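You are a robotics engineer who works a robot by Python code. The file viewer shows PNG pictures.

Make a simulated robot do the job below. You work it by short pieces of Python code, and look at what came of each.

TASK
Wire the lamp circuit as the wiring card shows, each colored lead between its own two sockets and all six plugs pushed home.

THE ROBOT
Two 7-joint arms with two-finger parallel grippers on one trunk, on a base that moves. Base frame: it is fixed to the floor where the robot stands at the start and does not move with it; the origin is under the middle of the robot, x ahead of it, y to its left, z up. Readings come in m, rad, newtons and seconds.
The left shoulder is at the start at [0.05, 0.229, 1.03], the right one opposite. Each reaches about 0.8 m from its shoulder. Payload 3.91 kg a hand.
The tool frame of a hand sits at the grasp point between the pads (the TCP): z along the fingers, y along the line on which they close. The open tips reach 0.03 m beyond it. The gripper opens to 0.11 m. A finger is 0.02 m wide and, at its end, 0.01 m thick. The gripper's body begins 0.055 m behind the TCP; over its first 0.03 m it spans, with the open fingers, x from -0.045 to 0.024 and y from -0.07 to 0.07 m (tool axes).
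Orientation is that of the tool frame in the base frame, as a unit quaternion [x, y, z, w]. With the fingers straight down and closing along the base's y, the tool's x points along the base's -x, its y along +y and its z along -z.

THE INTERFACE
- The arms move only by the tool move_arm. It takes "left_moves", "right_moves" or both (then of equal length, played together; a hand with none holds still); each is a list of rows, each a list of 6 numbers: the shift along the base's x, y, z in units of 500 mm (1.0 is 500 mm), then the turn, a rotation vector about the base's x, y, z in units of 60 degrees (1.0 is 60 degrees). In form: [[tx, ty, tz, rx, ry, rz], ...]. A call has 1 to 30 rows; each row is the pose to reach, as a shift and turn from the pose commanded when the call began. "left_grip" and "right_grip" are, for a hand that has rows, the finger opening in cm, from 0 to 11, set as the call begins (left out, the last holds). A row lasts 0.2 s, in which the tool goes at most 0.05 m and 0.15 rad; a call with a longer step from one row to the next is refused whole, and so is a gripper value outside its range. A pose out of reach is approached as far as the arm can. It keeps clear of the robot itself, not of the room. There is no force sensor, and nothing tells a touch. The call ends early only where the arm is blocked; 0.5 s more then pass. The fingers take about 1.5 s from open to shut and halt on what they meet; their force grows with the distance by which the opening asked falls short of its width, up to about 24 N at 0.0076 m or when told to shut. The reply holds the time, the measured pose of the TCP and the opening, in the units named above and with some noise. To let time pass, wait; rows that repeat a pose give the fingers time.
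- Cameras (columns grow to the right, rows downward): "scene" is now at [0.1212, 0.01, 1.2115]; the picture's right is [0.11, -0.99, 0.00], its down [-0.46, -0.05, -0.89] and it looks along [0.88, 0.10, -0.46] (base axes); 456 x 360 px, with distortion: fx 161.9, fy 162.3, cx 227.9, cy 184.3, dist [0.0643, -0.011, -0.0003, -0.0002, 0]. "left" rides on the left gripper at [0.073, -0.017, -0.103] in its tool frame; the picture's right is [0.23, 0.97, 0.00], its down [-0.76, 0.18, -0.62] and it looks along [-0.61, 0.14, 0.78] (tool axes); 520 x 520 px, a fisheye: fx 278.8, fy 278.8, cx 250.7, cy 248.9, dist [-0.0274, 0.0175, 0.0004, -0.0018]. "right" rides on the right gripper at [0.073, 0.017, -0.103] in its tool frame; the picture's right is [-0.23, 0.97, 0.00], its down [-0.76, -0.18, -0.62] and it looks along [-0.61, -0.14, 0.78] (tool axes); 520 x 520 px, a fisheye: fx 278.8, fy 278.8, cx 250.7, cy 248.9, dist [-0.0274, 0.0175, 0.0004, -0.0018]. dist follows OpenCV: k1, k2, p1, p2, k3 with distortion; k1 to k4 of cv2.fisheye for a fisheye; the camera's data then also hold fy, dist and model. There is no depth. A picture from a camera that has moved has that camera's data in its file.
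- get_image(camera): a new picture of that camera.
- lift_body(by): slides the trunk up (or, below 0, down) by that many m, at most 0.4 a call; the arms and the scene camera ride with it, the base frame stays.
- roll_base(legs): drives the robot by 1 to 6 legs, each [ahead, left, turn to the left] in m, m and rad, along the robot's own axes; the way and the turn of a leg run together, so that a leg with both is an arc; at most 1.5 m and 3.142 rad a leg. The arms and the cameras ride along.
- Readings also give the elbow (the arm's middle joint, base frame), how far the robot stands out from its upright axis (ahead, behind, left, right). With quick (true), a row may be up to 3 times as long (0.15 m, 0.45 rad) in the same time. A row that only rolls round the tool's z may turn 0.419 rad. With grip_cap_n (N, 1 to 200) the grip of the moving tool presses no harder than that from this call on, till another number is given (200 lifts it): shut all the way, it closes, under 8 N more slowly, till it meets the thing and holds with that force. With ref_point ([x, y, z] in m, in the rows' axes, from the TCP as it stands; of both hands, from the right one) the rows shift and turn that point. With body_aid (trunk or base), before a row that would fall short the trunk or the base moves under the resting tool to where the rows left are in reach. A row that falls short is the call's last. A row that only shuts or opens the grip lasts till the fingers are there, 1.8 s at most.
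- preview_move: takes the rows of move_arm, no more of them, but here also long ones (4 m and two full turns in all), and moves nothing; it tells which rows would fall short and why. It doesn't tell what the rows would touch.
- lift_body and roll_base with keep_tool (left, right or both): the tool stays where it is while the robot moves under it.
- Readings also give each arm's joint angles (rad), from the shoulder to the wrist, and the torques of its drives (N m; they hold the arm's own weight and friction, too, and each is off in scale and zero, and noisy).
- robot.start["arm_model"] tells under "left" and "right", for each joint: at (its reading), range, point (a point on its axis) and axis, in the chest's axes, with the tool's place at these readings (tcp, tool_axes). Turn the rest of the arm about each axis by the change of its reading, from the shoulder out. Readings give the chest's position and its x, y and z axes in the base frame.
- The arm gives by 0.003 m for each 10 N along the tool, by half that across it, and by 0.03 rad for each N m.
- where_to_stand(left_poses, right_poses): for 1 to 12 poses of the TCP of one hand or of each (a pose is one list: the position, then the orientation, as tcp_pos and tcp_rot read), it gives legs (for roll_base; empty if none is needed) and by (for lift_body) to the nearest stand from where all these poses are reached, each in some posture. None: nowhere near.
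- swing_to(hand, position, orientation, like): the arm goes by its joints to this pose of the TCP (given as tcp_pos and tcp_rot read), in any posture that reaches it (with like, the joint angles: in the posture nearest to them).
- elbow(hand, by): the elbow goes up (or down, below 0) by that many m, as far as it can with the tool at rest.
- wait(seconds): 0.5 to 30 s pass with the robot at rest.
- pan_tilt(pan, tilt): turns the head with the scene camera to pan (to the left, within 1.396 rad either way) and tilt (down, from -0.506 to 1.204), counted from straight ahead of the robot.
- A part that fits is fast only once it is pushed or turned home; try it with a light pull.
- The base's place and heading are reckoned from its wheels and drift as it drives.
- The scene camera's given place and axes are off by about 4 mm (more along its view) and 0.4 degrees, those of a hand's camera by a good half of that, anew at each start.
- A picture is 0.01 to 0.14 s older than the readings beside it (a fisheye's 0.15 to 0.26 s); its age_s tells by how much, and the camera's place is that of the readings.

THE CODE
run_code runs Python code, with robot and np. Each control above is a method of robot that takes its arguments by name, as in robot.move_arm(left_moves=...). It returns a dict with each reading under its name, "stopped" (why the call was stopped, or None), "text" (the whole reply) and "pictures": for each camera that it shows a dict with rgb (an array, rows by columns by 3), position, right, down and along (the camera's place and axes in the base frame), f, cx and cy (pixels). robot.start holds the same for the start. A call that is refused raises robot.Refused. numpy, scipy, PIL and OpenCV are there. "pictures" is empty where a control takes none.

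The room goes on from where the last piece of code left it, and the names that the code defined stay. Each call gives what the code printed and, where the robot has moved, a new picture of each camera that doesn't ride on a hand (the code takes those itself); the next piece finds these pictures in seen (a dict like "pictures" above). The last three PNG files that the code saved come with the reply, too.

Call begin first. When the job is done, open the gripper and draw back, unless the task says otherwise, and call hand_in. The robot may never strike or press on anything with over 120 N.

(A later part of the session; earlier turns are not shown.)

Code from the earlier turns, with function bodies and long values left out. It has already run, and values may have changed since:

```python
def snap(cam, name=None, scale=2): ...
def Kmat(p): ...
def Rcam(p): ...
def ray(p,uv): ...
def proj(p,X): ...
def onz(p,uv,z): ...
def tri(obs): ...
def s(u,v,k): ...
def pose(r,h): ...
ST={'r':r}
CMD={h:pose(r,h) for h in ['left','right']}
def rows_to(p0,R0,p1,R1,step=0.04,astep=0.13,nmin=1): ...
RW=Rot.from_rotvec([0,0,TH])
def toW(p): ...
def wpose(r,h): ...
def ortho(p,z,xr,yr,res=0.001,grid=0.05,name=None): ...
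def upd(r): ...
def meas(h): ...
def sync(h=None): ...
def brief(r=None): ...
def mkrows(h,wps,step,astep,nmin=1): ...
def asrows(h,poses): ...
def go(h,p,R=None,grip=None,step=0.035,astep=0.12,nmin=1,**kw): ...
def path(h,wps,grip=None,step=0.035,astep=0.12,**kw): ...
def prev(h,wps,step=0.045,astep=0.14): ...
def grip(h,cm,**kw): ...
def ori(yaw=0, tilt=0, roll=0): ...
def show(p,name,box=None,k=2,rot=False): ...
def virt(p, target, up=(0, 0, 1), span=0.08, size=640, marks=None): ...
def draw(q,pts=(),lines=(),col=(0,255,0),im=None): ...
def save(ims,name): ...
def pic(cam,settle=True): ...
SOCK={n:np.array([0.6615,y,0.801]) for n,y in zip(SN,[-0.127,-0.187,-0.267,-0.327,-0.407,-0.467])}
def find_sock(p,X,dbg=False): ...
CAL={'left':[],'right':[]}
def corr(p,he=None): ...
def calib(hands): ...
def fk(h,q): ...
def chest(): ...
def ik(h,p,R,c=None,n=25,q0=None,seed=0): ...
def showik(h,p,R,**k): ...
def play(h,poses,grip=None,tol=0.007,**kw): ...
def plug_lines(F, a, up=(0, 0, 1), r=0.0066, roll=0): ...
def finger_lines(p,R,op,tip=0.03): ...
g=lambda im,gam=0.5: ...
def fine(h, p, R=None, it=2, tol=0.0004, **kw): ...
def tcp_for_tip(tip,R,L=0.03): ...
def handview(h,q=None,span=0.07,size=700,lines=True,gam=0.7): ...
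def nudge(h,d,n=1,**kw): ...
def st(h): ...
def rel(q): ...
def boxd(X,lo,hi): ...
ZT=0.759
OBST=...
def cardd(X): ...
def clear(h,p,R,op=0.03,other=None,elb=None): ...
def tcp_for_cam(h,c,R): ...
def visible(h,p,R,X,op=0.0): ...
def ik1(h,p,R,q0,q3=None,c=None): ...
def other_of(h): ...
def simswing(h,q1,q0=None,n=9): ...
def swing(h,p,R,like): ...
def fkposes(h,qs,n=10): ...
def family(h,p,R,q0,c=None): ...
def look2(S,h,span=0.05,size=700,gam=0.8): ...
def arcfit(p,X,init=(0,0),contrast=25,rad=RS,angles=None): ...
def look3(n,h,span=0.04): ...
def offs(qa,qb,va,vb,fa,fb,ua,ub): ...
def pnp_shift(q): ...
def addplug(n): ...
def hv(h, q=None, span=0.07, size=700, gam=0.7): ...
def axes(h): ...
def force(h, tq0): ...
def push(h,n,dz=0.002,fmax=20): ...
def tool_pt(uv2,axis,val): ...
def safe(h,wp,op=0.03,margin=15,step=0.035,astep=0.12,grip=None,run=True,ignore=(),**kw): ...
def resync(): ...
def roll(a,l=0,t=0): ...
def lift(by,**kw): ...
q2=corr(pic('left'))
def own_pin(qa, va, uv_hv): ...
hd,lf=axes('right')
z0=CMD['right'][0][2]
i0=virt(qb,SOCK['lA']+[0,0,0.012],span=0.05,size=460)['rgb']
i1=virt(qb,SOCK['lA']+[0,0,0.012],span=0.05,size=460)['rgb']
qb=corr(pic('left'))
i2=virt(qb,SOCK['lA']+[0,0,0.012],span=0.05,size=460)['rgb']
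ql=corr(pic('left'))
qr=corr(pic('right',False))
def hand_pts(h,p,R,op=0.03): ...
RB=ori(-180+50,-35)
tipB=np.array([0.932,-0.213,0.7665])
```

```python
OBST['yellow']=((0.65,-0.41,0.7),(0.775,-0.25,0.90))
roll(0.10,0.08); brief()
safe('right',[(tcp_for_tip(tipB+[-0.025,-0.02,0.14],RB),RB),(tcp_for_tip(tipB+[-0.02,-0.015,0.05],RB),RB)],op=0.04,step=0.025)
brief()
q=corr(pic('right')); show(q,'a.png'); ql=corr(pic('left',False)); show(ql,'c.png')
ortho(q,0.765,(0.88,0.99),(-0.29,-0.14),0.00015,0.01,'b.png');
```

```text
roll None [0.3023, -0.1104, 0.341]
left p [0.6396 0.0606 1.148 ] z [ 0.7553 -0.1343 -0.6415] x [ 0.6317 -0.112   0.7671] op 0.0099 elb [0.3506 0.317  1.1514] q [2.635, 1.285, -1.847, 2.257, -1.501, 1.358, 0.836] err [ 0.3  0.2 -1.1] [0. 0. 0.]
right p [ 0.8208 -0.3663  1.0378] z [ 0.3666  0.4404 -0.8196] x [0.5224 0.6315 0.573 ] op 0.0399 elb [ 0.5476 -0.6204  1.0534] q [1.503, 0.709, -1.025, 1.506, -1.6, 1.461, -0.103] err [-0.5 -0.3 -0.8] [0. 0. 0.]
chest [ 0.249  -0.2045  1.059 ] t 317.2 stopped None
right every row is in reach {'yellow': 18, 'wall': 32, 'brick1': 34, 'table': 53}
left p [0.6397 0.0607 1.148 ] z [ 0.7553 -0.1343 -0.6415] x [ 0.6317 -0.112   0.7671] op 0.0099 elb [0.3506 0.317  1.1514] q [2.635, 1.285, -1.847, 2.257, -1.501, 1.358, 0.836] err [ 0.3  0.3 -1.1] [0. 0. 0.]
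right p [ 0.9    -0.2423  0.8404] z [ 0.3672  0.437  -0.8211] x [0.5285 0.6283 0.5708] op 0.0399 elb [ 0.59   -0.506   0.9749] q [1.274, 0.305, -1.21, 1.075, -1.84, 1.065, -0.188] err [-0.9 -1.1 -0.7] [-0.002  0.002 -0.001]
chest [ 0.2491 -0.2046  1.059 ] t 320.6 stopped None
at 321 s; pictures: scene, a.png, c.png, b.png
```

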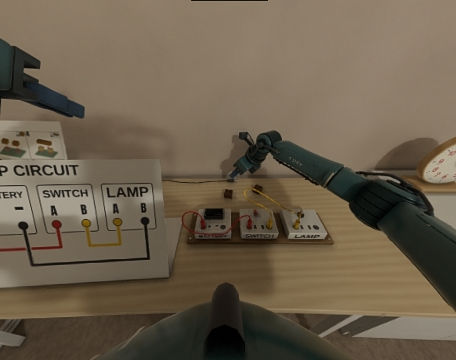

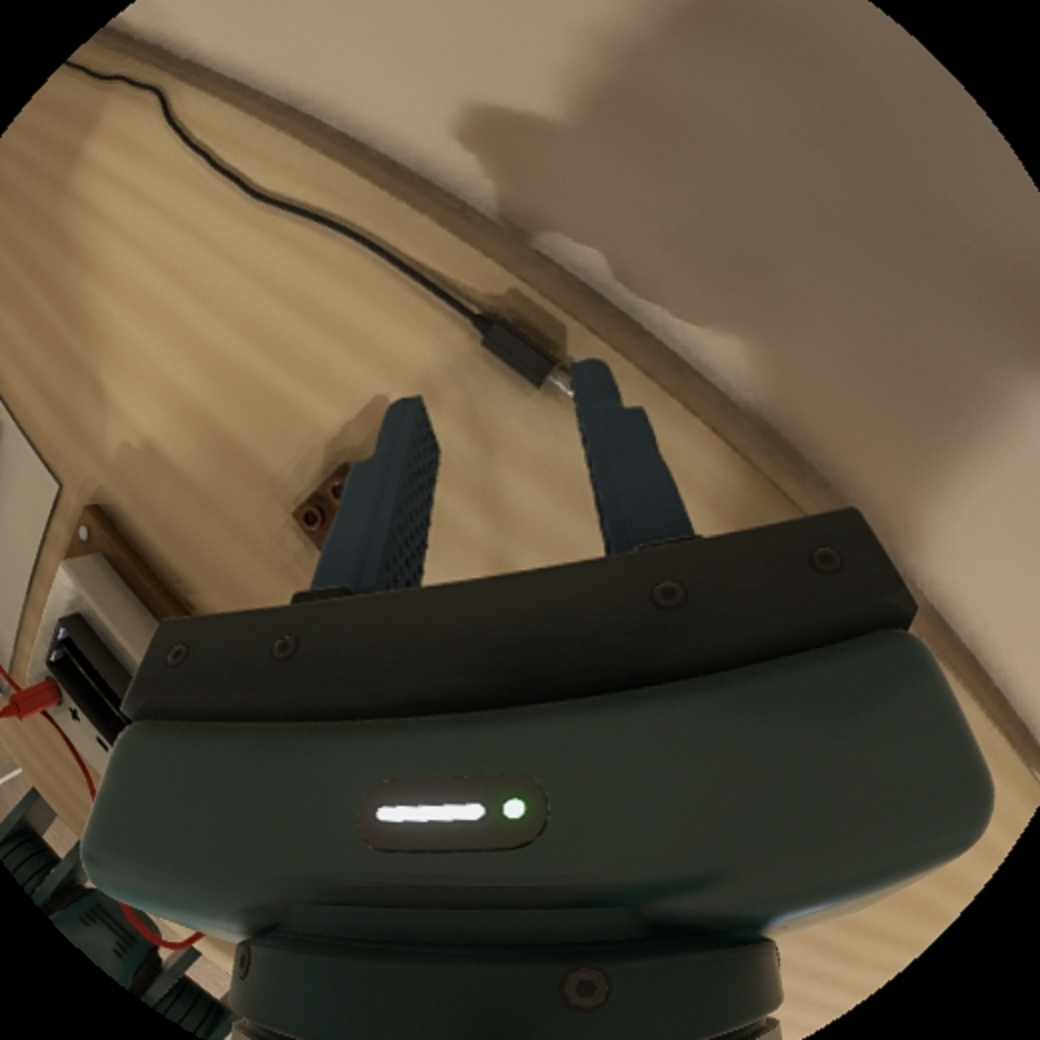

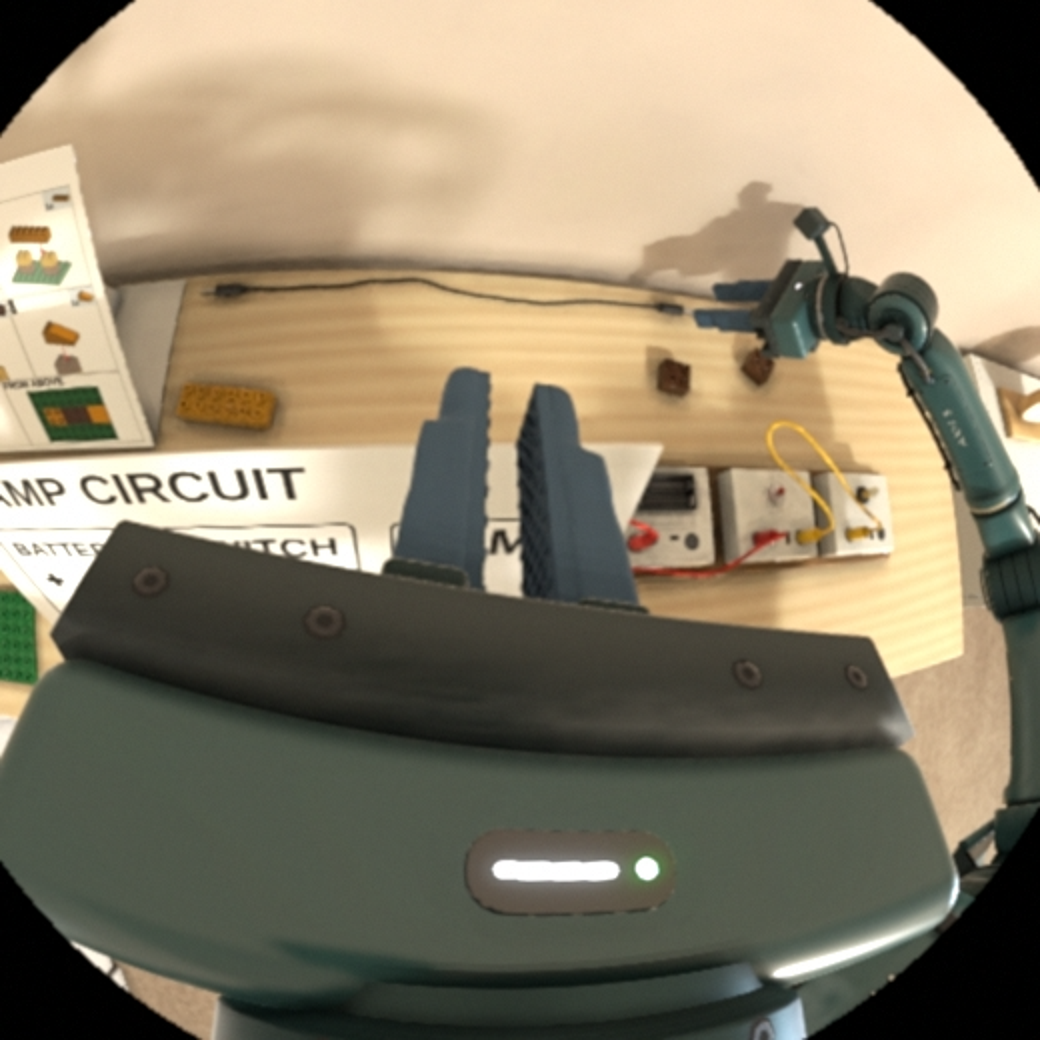

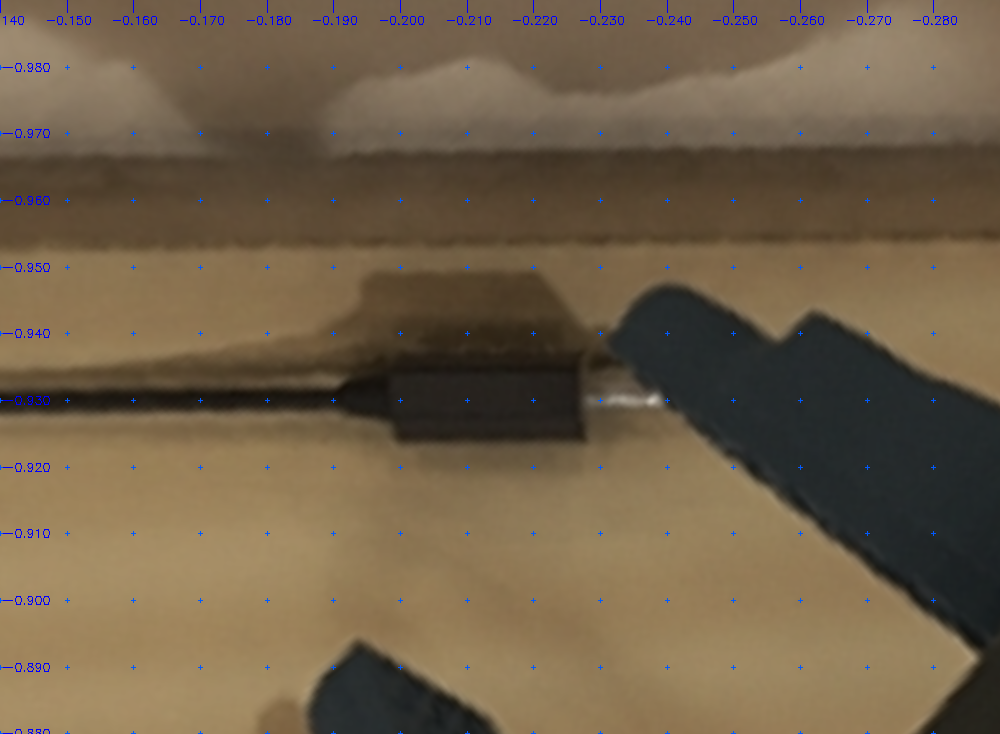

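```python
print('wall',tri([(q,s(468,104,2)),(ql,s(645,247,2))]))
tipB=np.array([0.934,-0.2057,0.7665])
print(clear('right',tcp_for_tip(tipB,RB),RB,0.046))
go('right',tcp_for_tip(tipB+[-0.003,0,0.03],RB),RB,step=0.01,grip=4.6); st('right')
go('right',tcp_for_tip(tipB+[0,0,0.015],RB),RB,step=0.005); st('right')
q,v0=hv('right',span=0.1)
go('right',tcp_for_tip(tipB+[0,0,0.002],RB),RB,step=0.004); st('right')
q,v1=hv('right',span=0.1)
save([v0['rgb'],v1['rgb']],'a.png'); ql=corr(pic('left',False)); show(ql,'b.png',box=(290,70,470,250),k=5)
```

```text
wall (array([ 0.9767, -0.1617,  0.8239]), [array([-1.3,  4.9]), array([-0.2, -1.5])])
{'table': 3, 'wall': 10, 'brick1': 21, 'brick2': 31}
right meas [ 919.1 -219.5  821.3] err [-0.8 -0.6  0.2] [-0.003  0.004  0.001] op 0.0454 tq [16.29, -0.68, 5.65, 1.75, 0.27, -0.75, -0.03]
right meas [ 921.6 -219.6  805.3] err [-1.3 -0.7 -0.8] [-0.002  0.002 -0.001] op 0.0454 tq [15.59, -0.77, 4.94, 1.73, 0.11, -0.75, 0.06]
right meas [ 923.8 -220.8  792.2] err [ 0.8 -1.9 -0.9] [-0.003  0.003 -0.002] op 0.0454 tq [15.86, -0.7, 4.9, 2.09, 0.18, -0.73, -0.01]
at 326 s; pictures: scene, a.png, b.png
```

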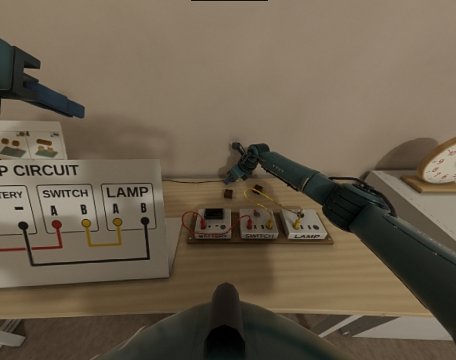

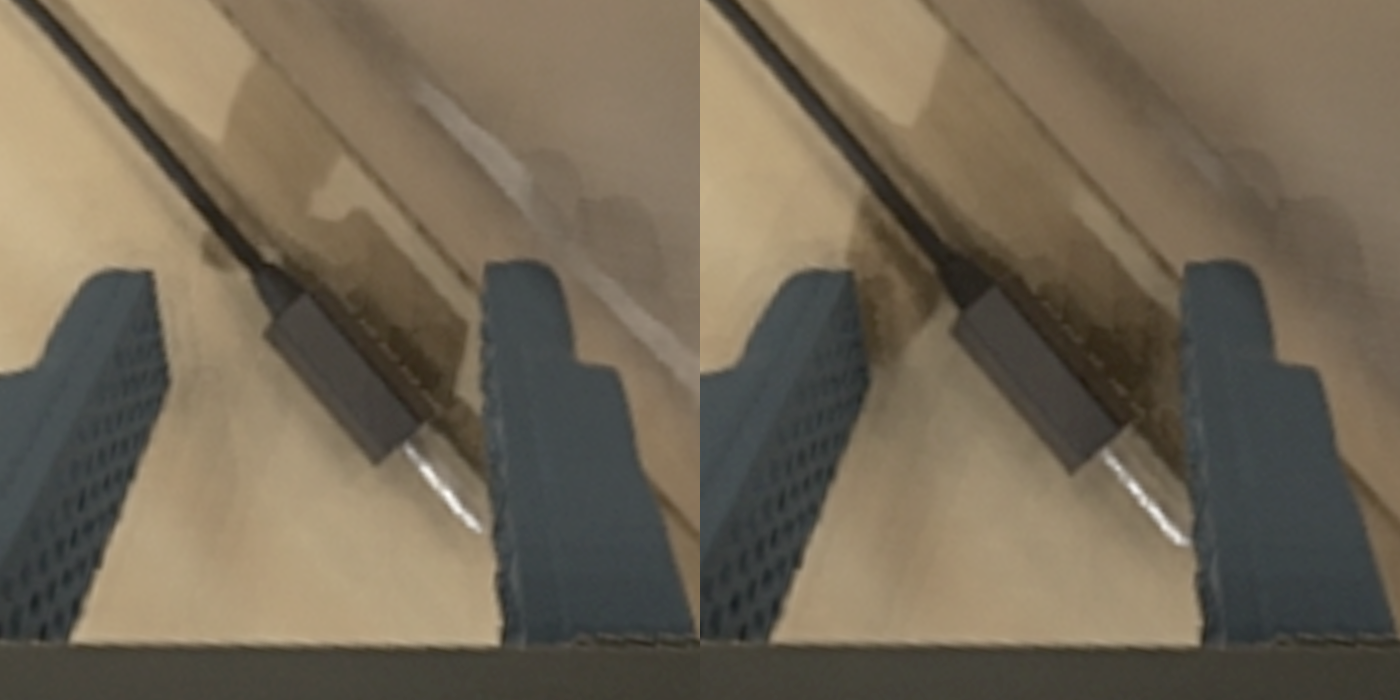

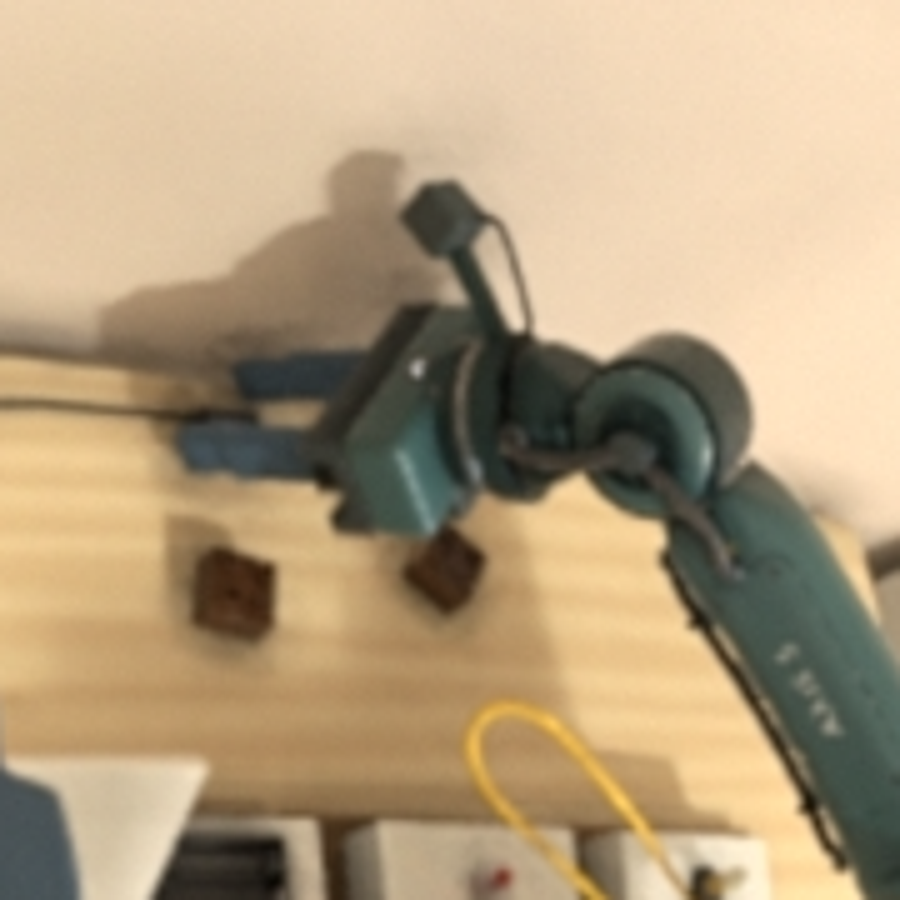

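```python
nudge('right',(0,0,-0.002),2); st('right')
grip('right',2.4); q,v0=hv('right',span=0.1)
grip('right',0); st('right'); q,v1=hv('right',span=0.1)
save([v0['rgb'],v1['rgb']],'a.png')
```

```text
right meas [ 921.6 -221.8  789.9] err [-1.3 -2.9 -1.2] [-0.002  0.002 -0.001] op 0.0455 tq [14.77, -0.36, 4.63, 2.1, 0.22, -0.51, 0.01]
right meas [ 921.1 -221.7  789.9] err [-1.8 -2.9 -1.2] [ 0.002 -0.003  0.002] op 0.0128 tq [14.03, 0.06, 4.24, 1.68, 0.11, -0.32, 0.01]
at 329 s; pictures: scene, a.png
```

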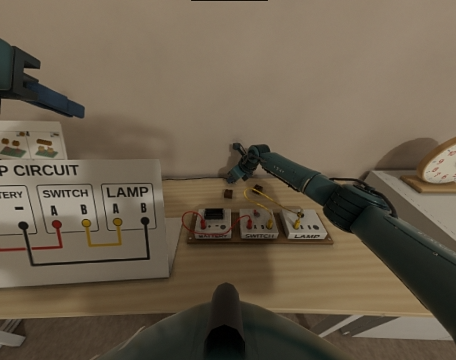

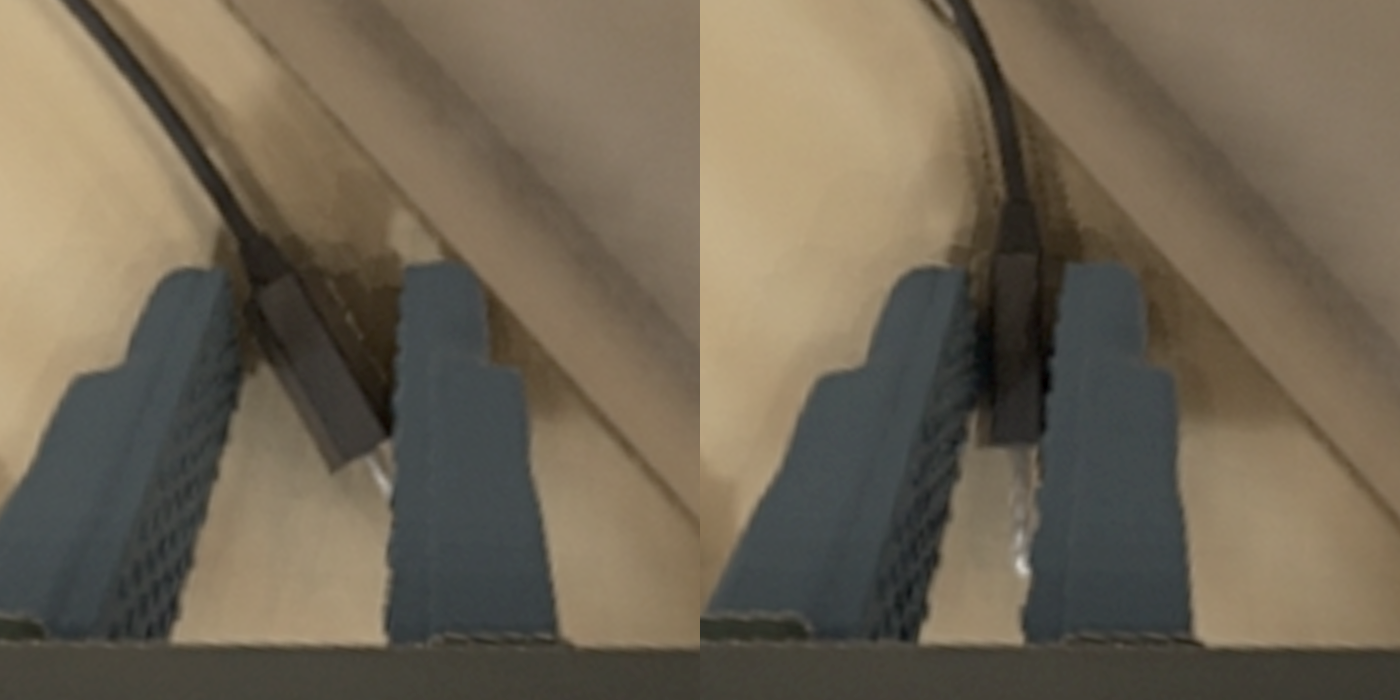

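```python
nudge('right',(-0.004,0,0.02),4); st('right')
RB2=ori(-130,-50)
safe('right',[(tcp_for_tip((0.90,-0.19,0.86),RB),RB),(tcp_for_tip((0.885,-0.13,1.0),RB),RB),(tcp_for_tip((0.88,-0.10,1.10),RB2),RB2)],op=0.014,step=0.015,margin=10)
brief()
ql=corr(pic('left')); show(ql,'a.png'); q,v=hv('right',span=0.1); save(v['rgb'],'b.png')
```

```text
right meas [ 917. -221.  810.] err [-1.9 -2.2 -1.1] [ 0.001 -0.003 -0.   ] op 0.0128 tq [16.12, -0.81, 5.6, 1.74, 0.27, -0.57, -0.03]
right every row is in reach {'wall': 20, 'yellow': 23, 'table': 37, 'brick1': 42}
left p [0.6397 0.0607 1.1479] z [ 0.7553 -0.1343 -0.6415] x [ 0.6317 -0.112   0.7671] op 0.0099 elb [0.3506 0.317  1.1514] q [2.635, 1.285, -1.847, 2.257, -1.501, 1.358, 0.836] err [ 0.4  0.2 -1.2] [0. 0. 0.]
right p [ 0.8639 -0.1188  1.1184] z [ 0.4906  0.5876 -0.6435] x [0.4138 0.4927 0.7655] op 0.0128 elb [ 0.6065 -0.441   1.1028] q [1.682, 0.093, -1.084, 1.077, -1.805, 1.192, 0.105] err [-1.3 -1.2 -0.9] [0.    0.002 0.001]
chest [ 0.2491 -0.2045  1.059 ] t 335.8 stopped None
at 337 s; pictures: scene, a.png, b.png
```

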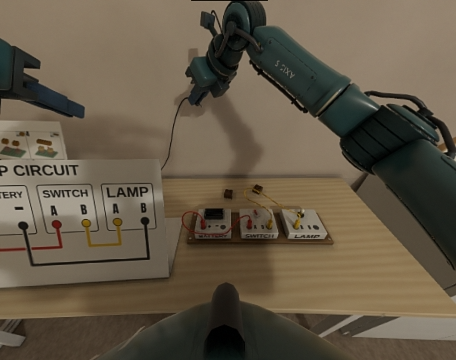

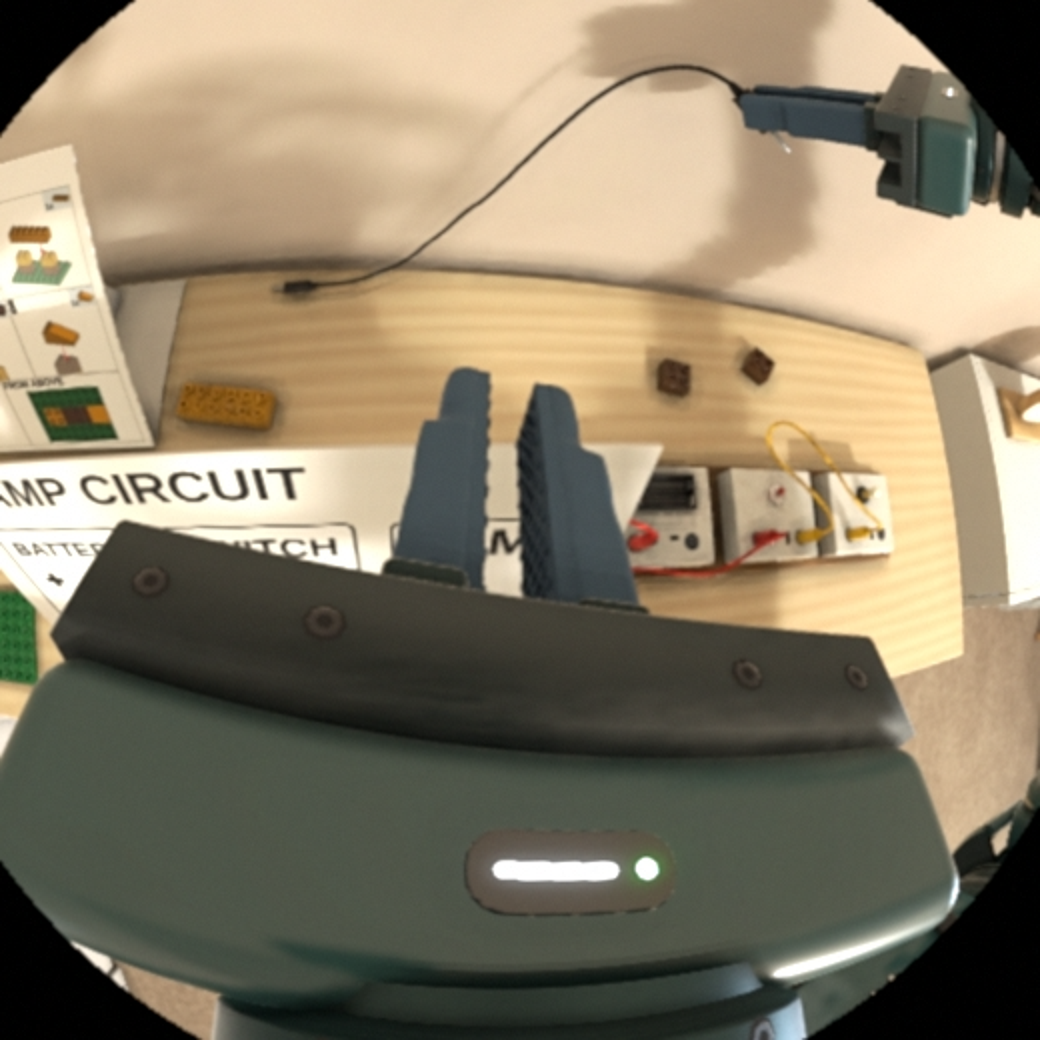

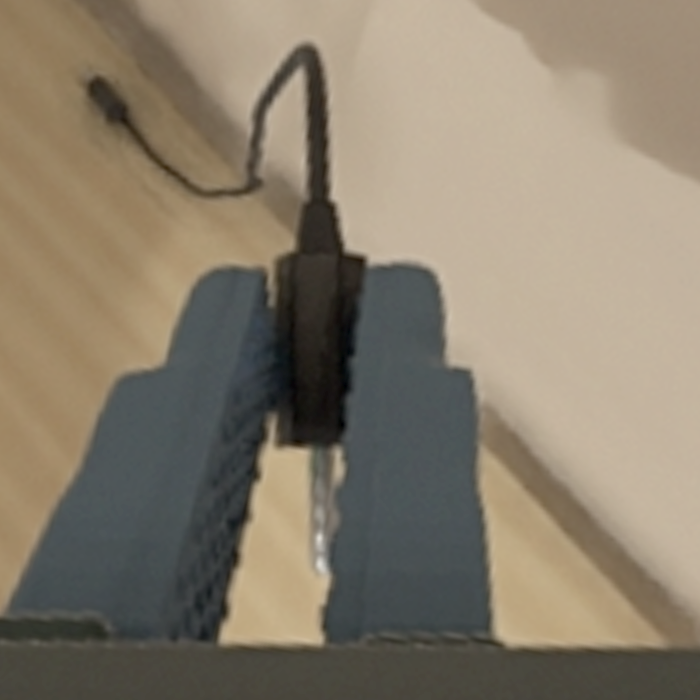

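```python
safe('right',[(tcp_for_tip((0.865,-0.07,1.17),RB2),RB2),(tcp_for_tip((0.86,-0.07,1.25),RB2),RB2)],op=0.014,step=0.006,margin=10)
ql=corr(pic('left')); show(ql,'a.png')
lift(0.16)
upd(robot.wait(seconds=10))
ql=corr(pic('left')); show(ql,'b.png'); qs=pic('scene',False); show(qs,'c.png',k=3); brief()
```

```text
right every row is in reach {'wall': 84, 'card': 167, 'hand': 182, 'yellow': 257}
lift None 1.2186 [-0.439, 0.064]
left p [0.6399 0.0613 1.309 ] z [ 0.7553 -0.1343 -0.6415] x [ 0.6317 -0.112   0.7671] op 0.0099 elb [0.3505 0.3204 1.3093] q [2.628, 1.286, -1.84, 2.257, -1.503, 1.358, 0.836] err [ 0.3  0.6 -0.2] [0. 0. 0.]
right p [ 0.844  -0.0883  1.4284] z [ 0.492   0.5859 -0.6439] x [0.4147 0.4925 0.7651] op 0.0128 elb [ 0.5525 -0.3451  1.3738] q [2.082, -0.23, -0.946, 0.398, -1.7, 1.353, -0.133] err [ 0.5  0.3 -0.7] [0. 0. 0.]
chest [ 0.2479 -0.2035  1.2187] t 357.9 stopped None
at 358 s; pictures: scene, a.png, b.png, c.png
```

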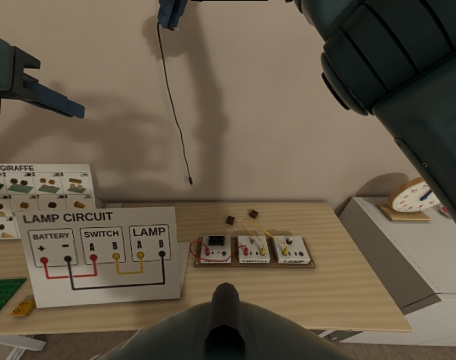

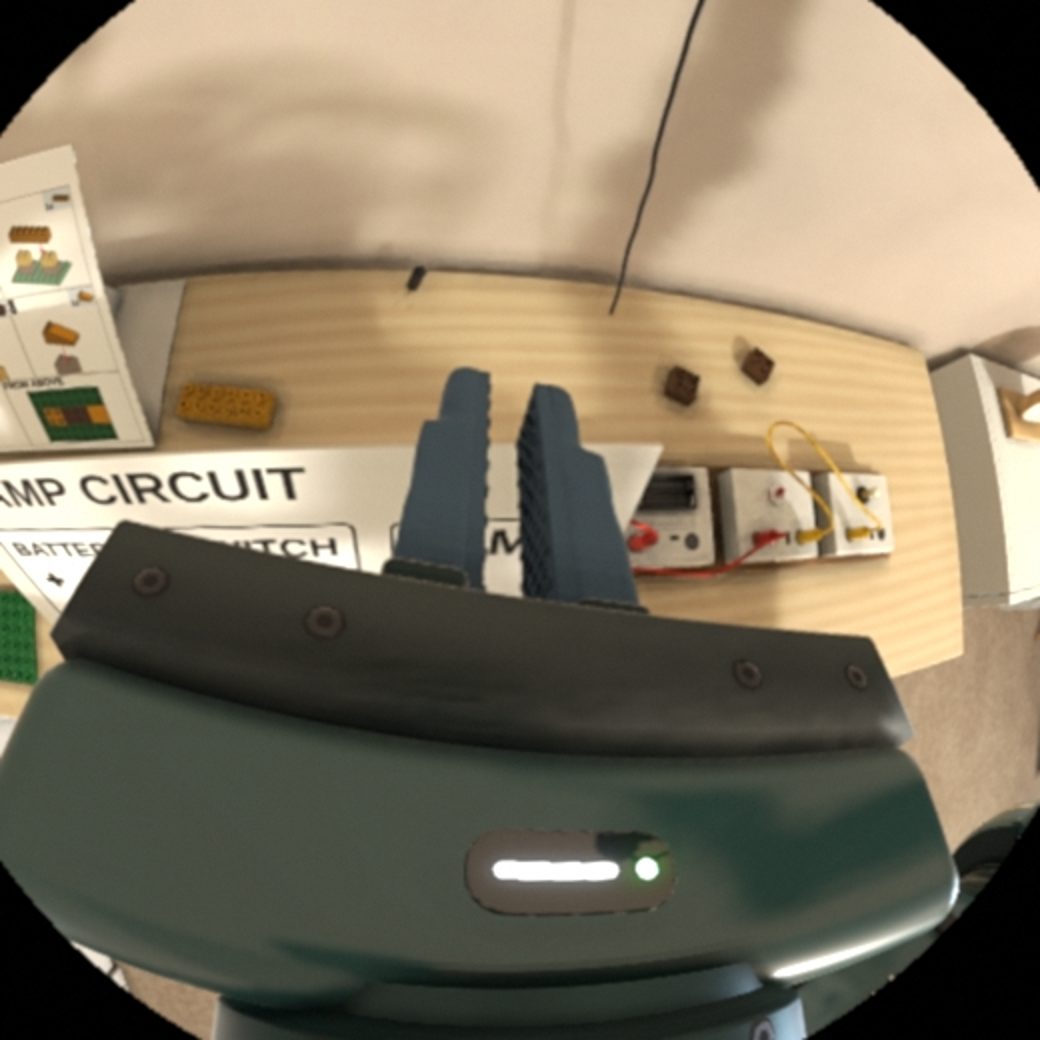

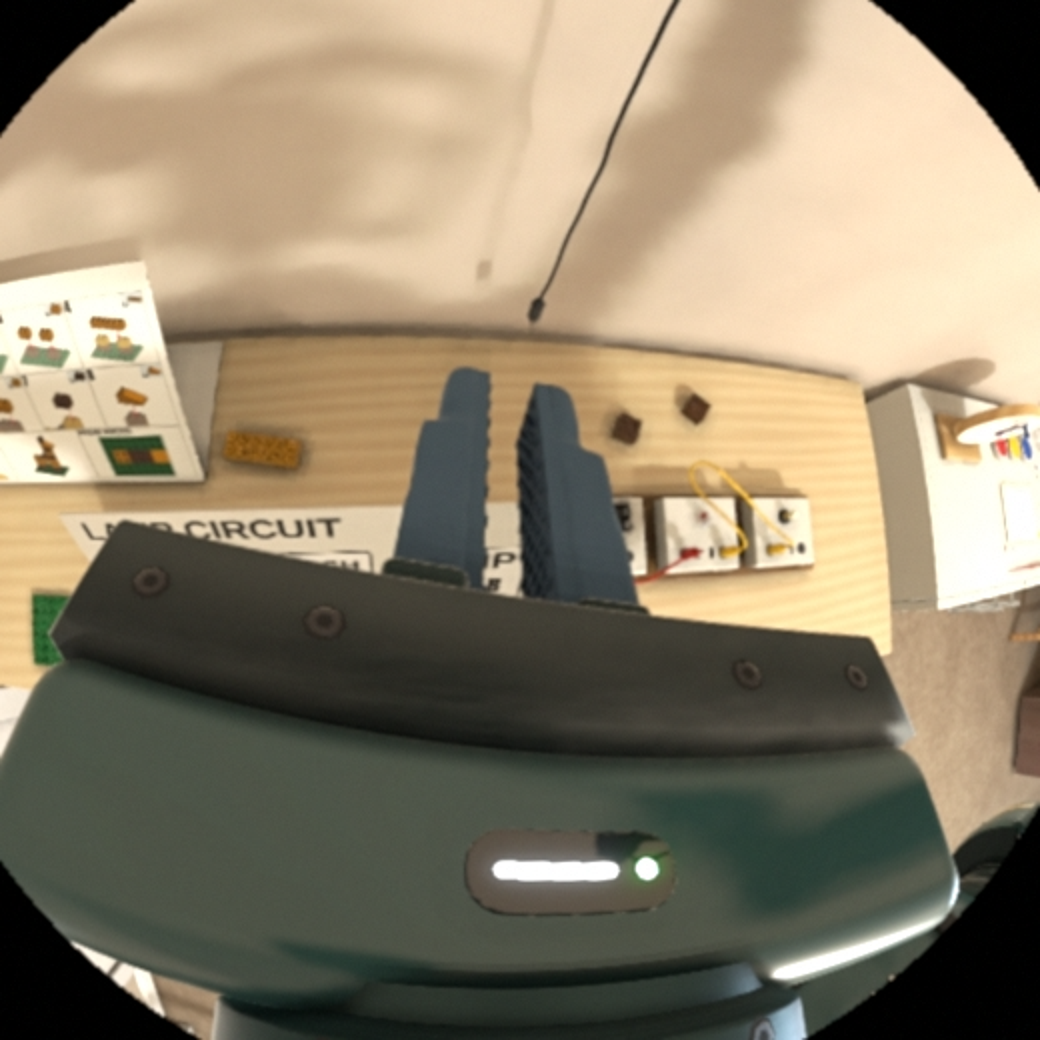

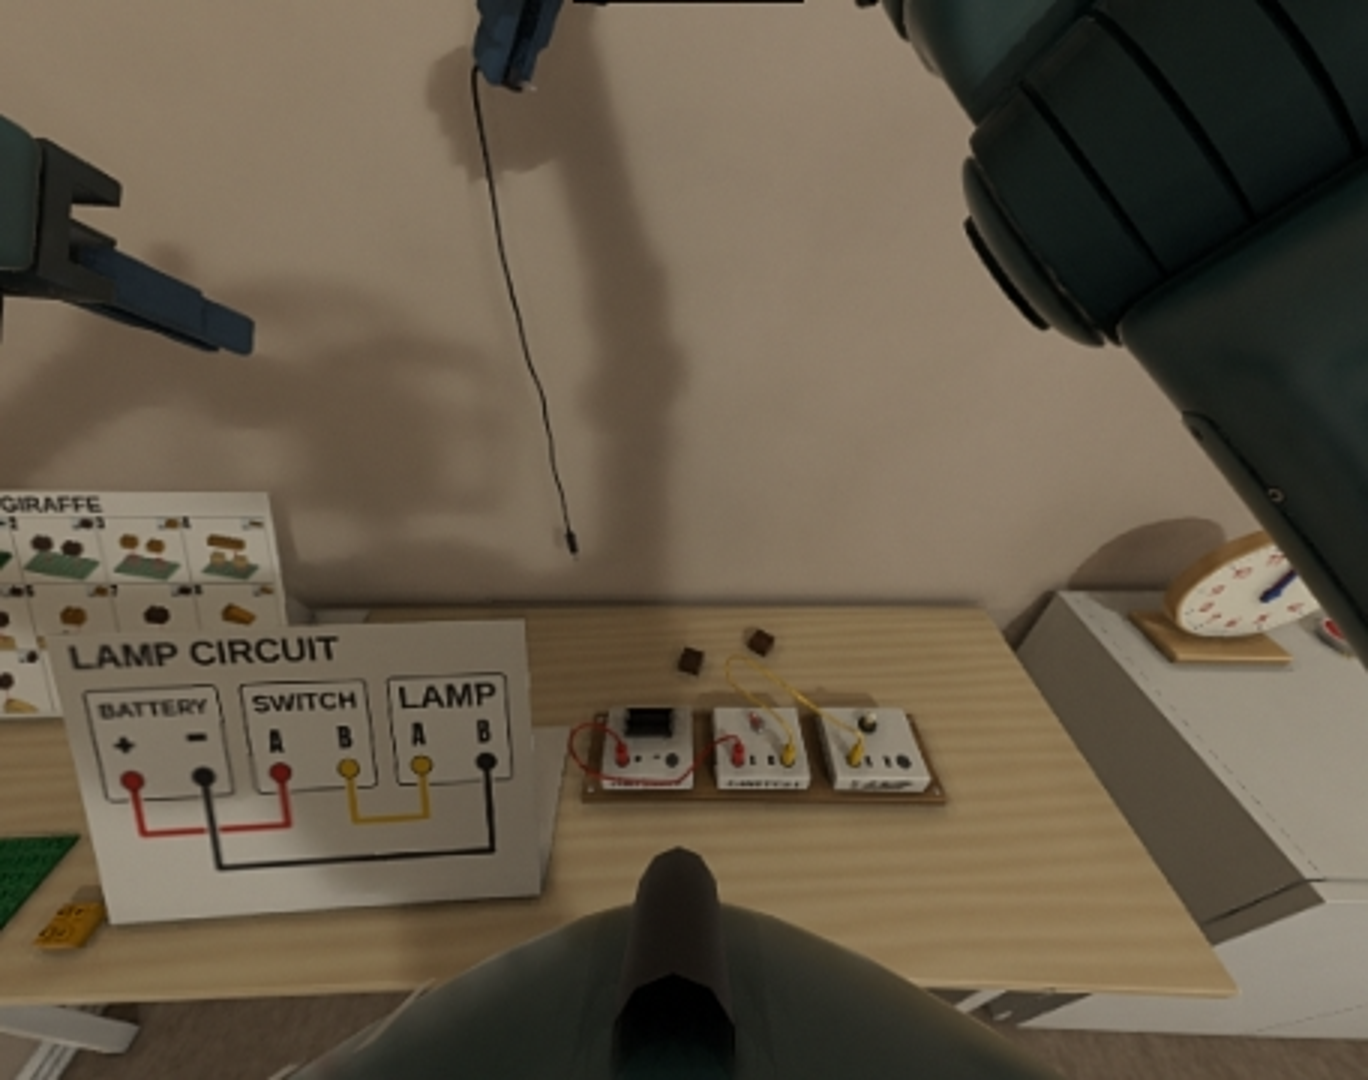

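```python
X,e=tri([(qs,s(572,544,3)),(ql,s(537,309,2))]); print('hanging',X,e, X-(CMD['right'][0]+CMD['right'][1].apply([0,0,0.03])))
ims=[]
for qq in (corr(CAL['left'][1]),q2,ql):
    ims.append(g(ortho(qq,0.778,(0.79,0.92),(-0.37,-0.15),0.0004,0.02),0.6))
save(np.vstack(ims),'a.png')
```

```text
hanging [ 0.8914 -0.0434  0.9552] [array([ 0.5, -0.6]), array([-1. ,  1.1])] [ 0.0332  0.0277 -0.4546]
at 358 s; pictures: a.png
```

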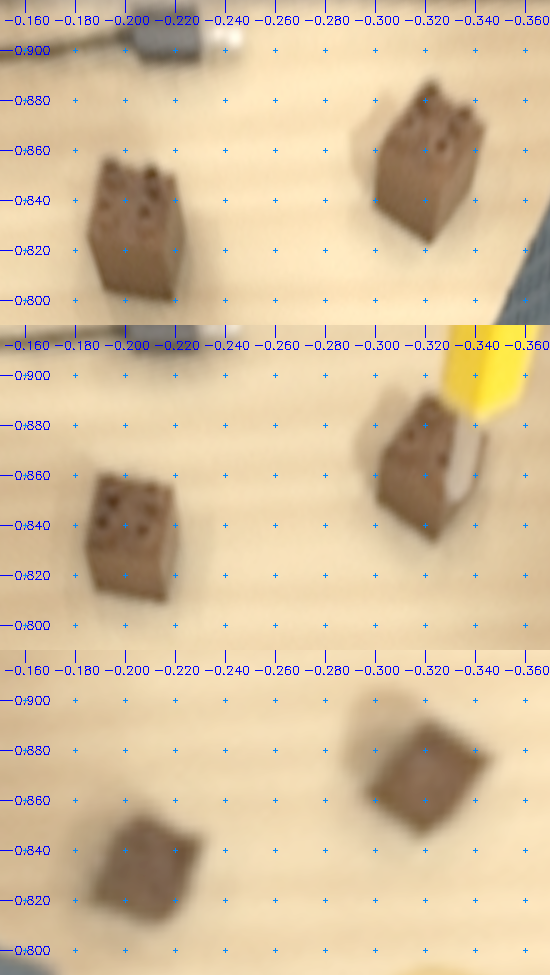

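```python
safe('right',[(tcp_for_tip((0.82,-0.16,1.415),RB2),RB2),(tcp_for_tip((0.72,-0.17,1.415),RB2),RB2)],op=0.014,step=0.008,margin=10)
upd(robot.wait(seconds=3))
roll(-0.10,-0.08)
lift(-0.10,keep_tool='right'); brief()
upd(robot.wait(seconds=8))
qs=pic('scene'); show(qs,'a.png',k=2)
```

```text
right every row is in reach {'wall': 110, 'hand': 207, 'card': 406, 'yellow': 513}
roll None [0.231, -0.2207, 0.343]
lift None 1.1182 [-0.338, 0.165]
left p [ 0.5361 -0.021   1.2088] z [ 0.7558 -0.1317 -0.6415] x [ 0.6318 -0.1111  0.7672] op 0.0099 elb [0.25   0.2395 1.2071] q [2.628, 1.285, -1.84, 2.257, -1.503, 1.36, 0.836] err [-0.1 -0.6  0. ] [0. 0. 0.]
right p [ 0.6007 -0.2696  1.4327] z [ 0.4913  0.5861 -0.6443] x [0.4138 0.4938 0.7648] op 0.0128 elb [ 0.4368 -0.5384  1.312 ] q [2.196, 0.141, -0.862, 1.014, -1.569, 1.676, 0.236] err [ 0.3 -0.6 -0.6] [0. 0. 0.]
chest [ 0.1455 -0.2848  1.1182] t 371.8 stopped None
at 380 s; pictures: scene, a.png
```

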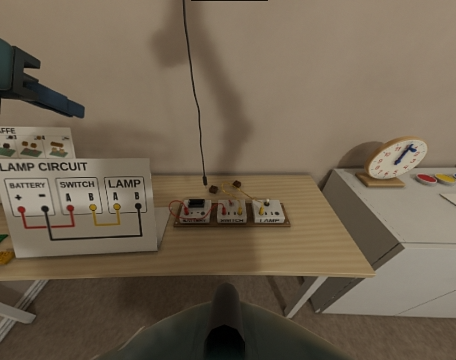

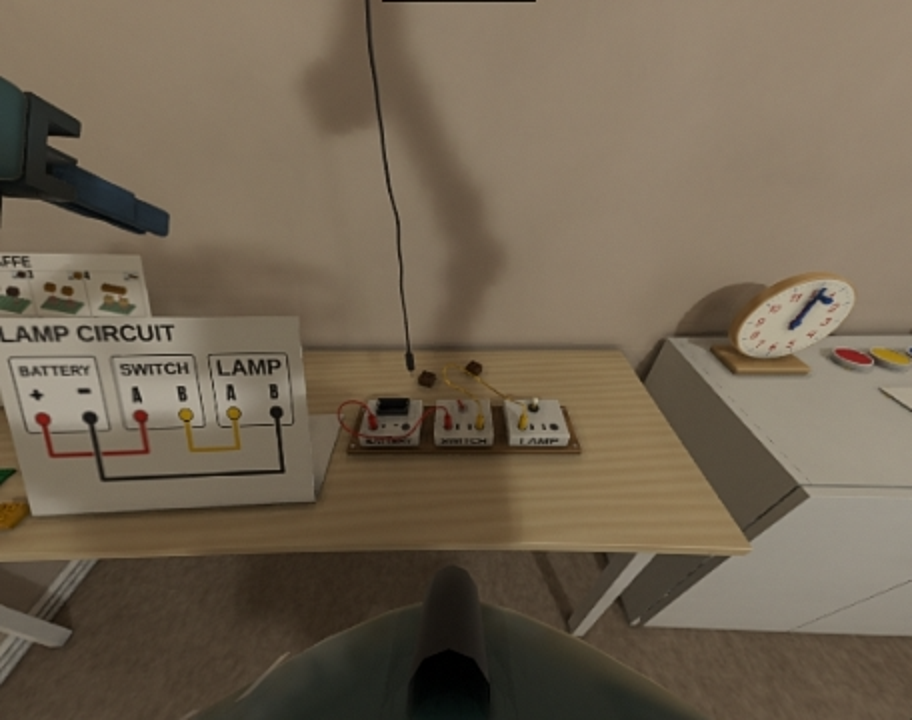

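```python
Hp=np.array([0.648,-0.224,0.959])
RL=ori(180+12,-60); R0=ori(180-30,-62)
ok=safe('left',[((0.55,-0.12,1.08),ori(180-25,-55)),(tcp_for_tip(Hp+[-0.045,0.035,-0.015],R0),R0)],grip=4.0,op=0.04)
q1=corr(pic('left'))
R2=ori(180+35,-62)
ok=safe('left',[(tcp_for_tip(Hp+[-0.055,-0.005,-0.015],RL),RL),(tcp_for_tip(Hp+[-0.045,-0.035,-0.015],R2),R2)],op=0.04,step=0.02)
q2=corr(pic('left'))
v1=virt(q1,Hp,span=0.1,size=700); v2=virt(q2,Hp,span=0.1,size=700)
save([g(v1['rgb'],0.7),g(v2['rgb'],0.7)],'a.png'); show(q2,'b.png'); brief()
```

```text
left every row is in reach {'red': 53, 'yellow': 83, 'card': 89, 'plug bat+': 91}
left left hand would fall short: row 2, 3, 4, 5 (row 2: joint 5 at its end (1 is at the shoulder); short by 0.012 m and 0.14 rad; another posture of the arm reaches the last pose; with body_aid the robot looks for a place from which the rows are in reach) {'yellow': 51, 'red': 54, 'plug swA': 86, 'plug swB': 92}
NOT RUN
left p [ 0.5791 -0.1743  0.9582] z [ 0.7659 -0.4397 -0.4691] x [ 0.4043 -0.2381  0.8831] op 0.0402 elb [0.3672 0.2004 1.0818] q [1.353, 1.023, -1.656, 2.416, -2.876, 0.925, 1.295] err [-0.9  1.5  0.1] [ 0.004 -0.003  0.   ]
right p [ 0.6    -0.2696  1.4315] z [ 0.4913  0.5861 -0.6443] x [0.4138 0.4938 0.7648] op 0.0128 elb [ 0.4435 -0.5396  1.3119] q [2.187, 0.145, -0.859, 1.03, -1.573, 1.676, 0.243] err [-0.4 -0.5 -1.8] [0. 0. 0.]
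chest [ 0.1444 -0.2852  1.121 ] t 384.1 stopped None
at 384 s; pictures: scene, a.png, b.png
```

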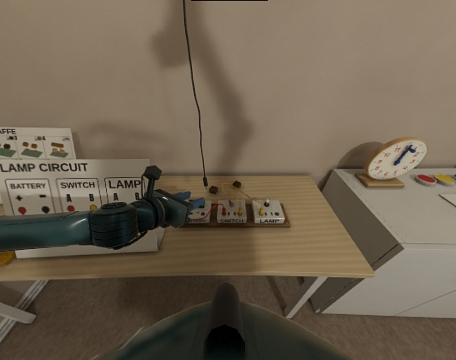

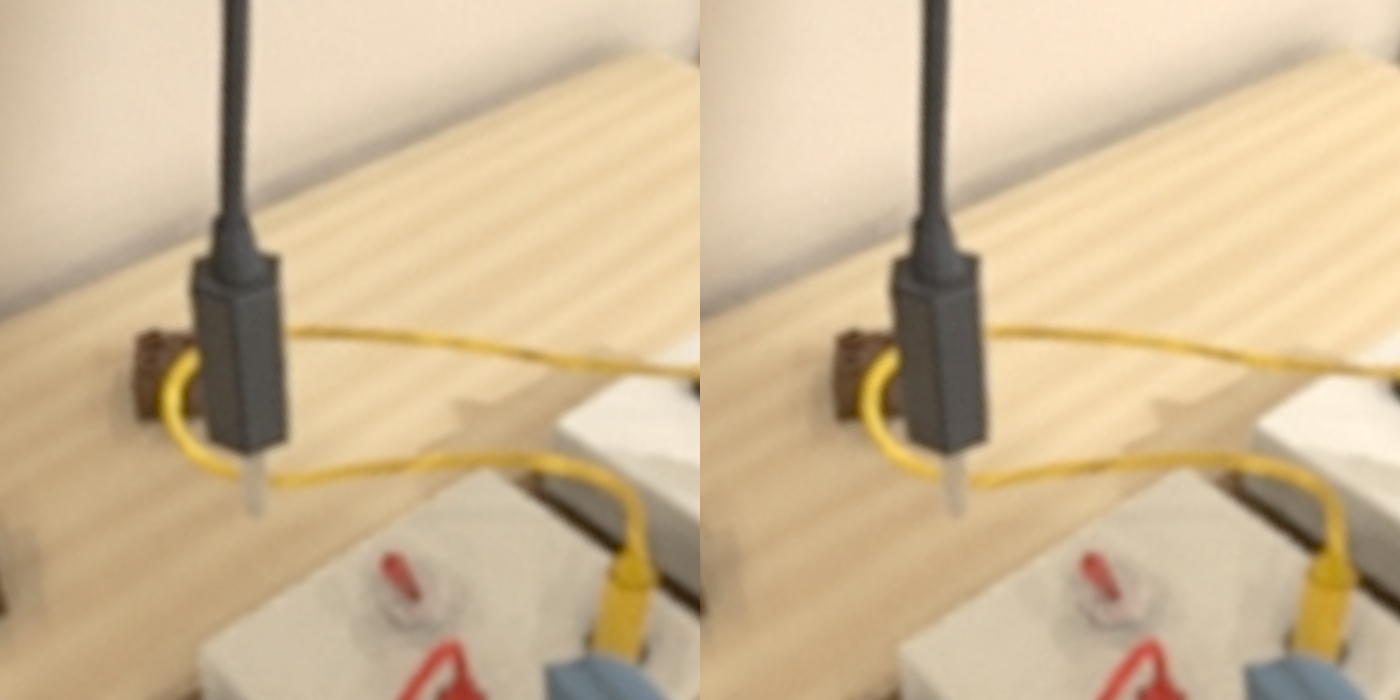

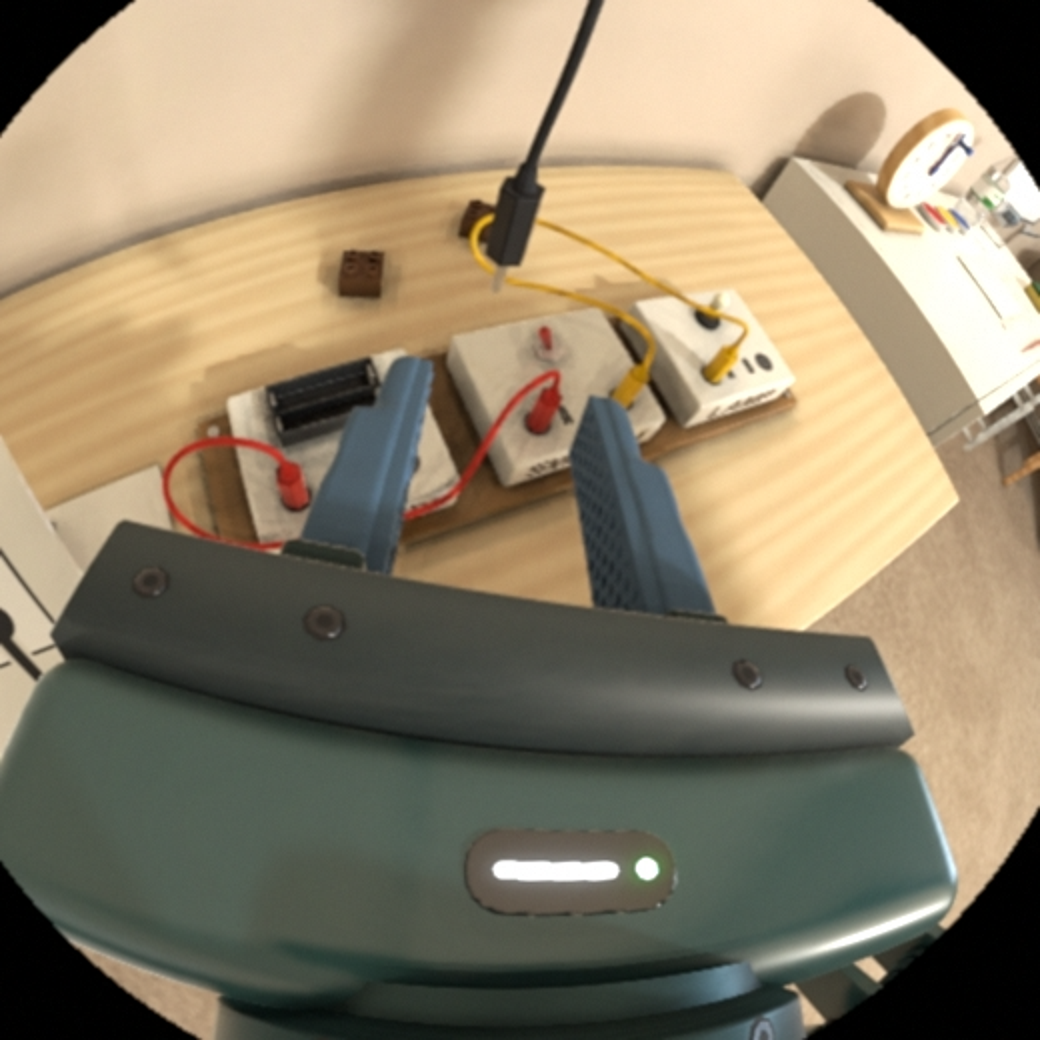

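```python
Rm=ori(180-25,-42); Rn=ori(180+15,-45)
ok=safe('left',[(tcp_for_tip(Hp+[-0.05,0.035,0.0],Rm),Rm),(tcp_for_tip(Hp+[-0.055,-0.005,0.0],Rn),Rn),(tcp_for_tip(Hp+[-0.045,-0.03,-0.015],R2),R2)],op=0.04,step=0.02)
q2=corr(pic('left'))
v1=virt(q1,Hp,span=0.1,size=700); v2=virt(q2,Hp,span=0.1,size=700)
save([g(v1['rgb'],0.7),g(v2['rgb'],0.7)],'a.png'); show(q2,'b.png'); brief()
```

```text
left every row is in reach {'yellow': 51, 'red': 53, 'plug swA': 85, 'plug swB': 94}
left p [ 0.582  -0.2697  0.9569] z [ 0.7232  0.51   -0.4657] x [0.3817 0.2668 0.8849] op 0.0402 elb [ 0.4942 -0.1015  1.1792] q [1.808, -0.098, -1.984, 1.822, -2.096, 1.972, 2.471] err [ 0.7 -0.5 -1.2] [ 0.004 -0.002  0.002]
right p [ 0.602  -0.2695  1.4331] z [ 0.4913  0.5861 -0.6443] x [0.4138 0.4938 0.7648] op 0.0128 elb [ 0.4397 -0.5387  1.3099] q [2.201, 0.136, -0.859, 1.002, -1.571, 1.679, 0.23] err [ 1.6 -0.5 -0.2] [0. 0. 0.]
chest [ 0.1438 -0.2855  1.1165] t 387.6 stopped None
at 388 s; pictures: scene, a.png, b.png
```

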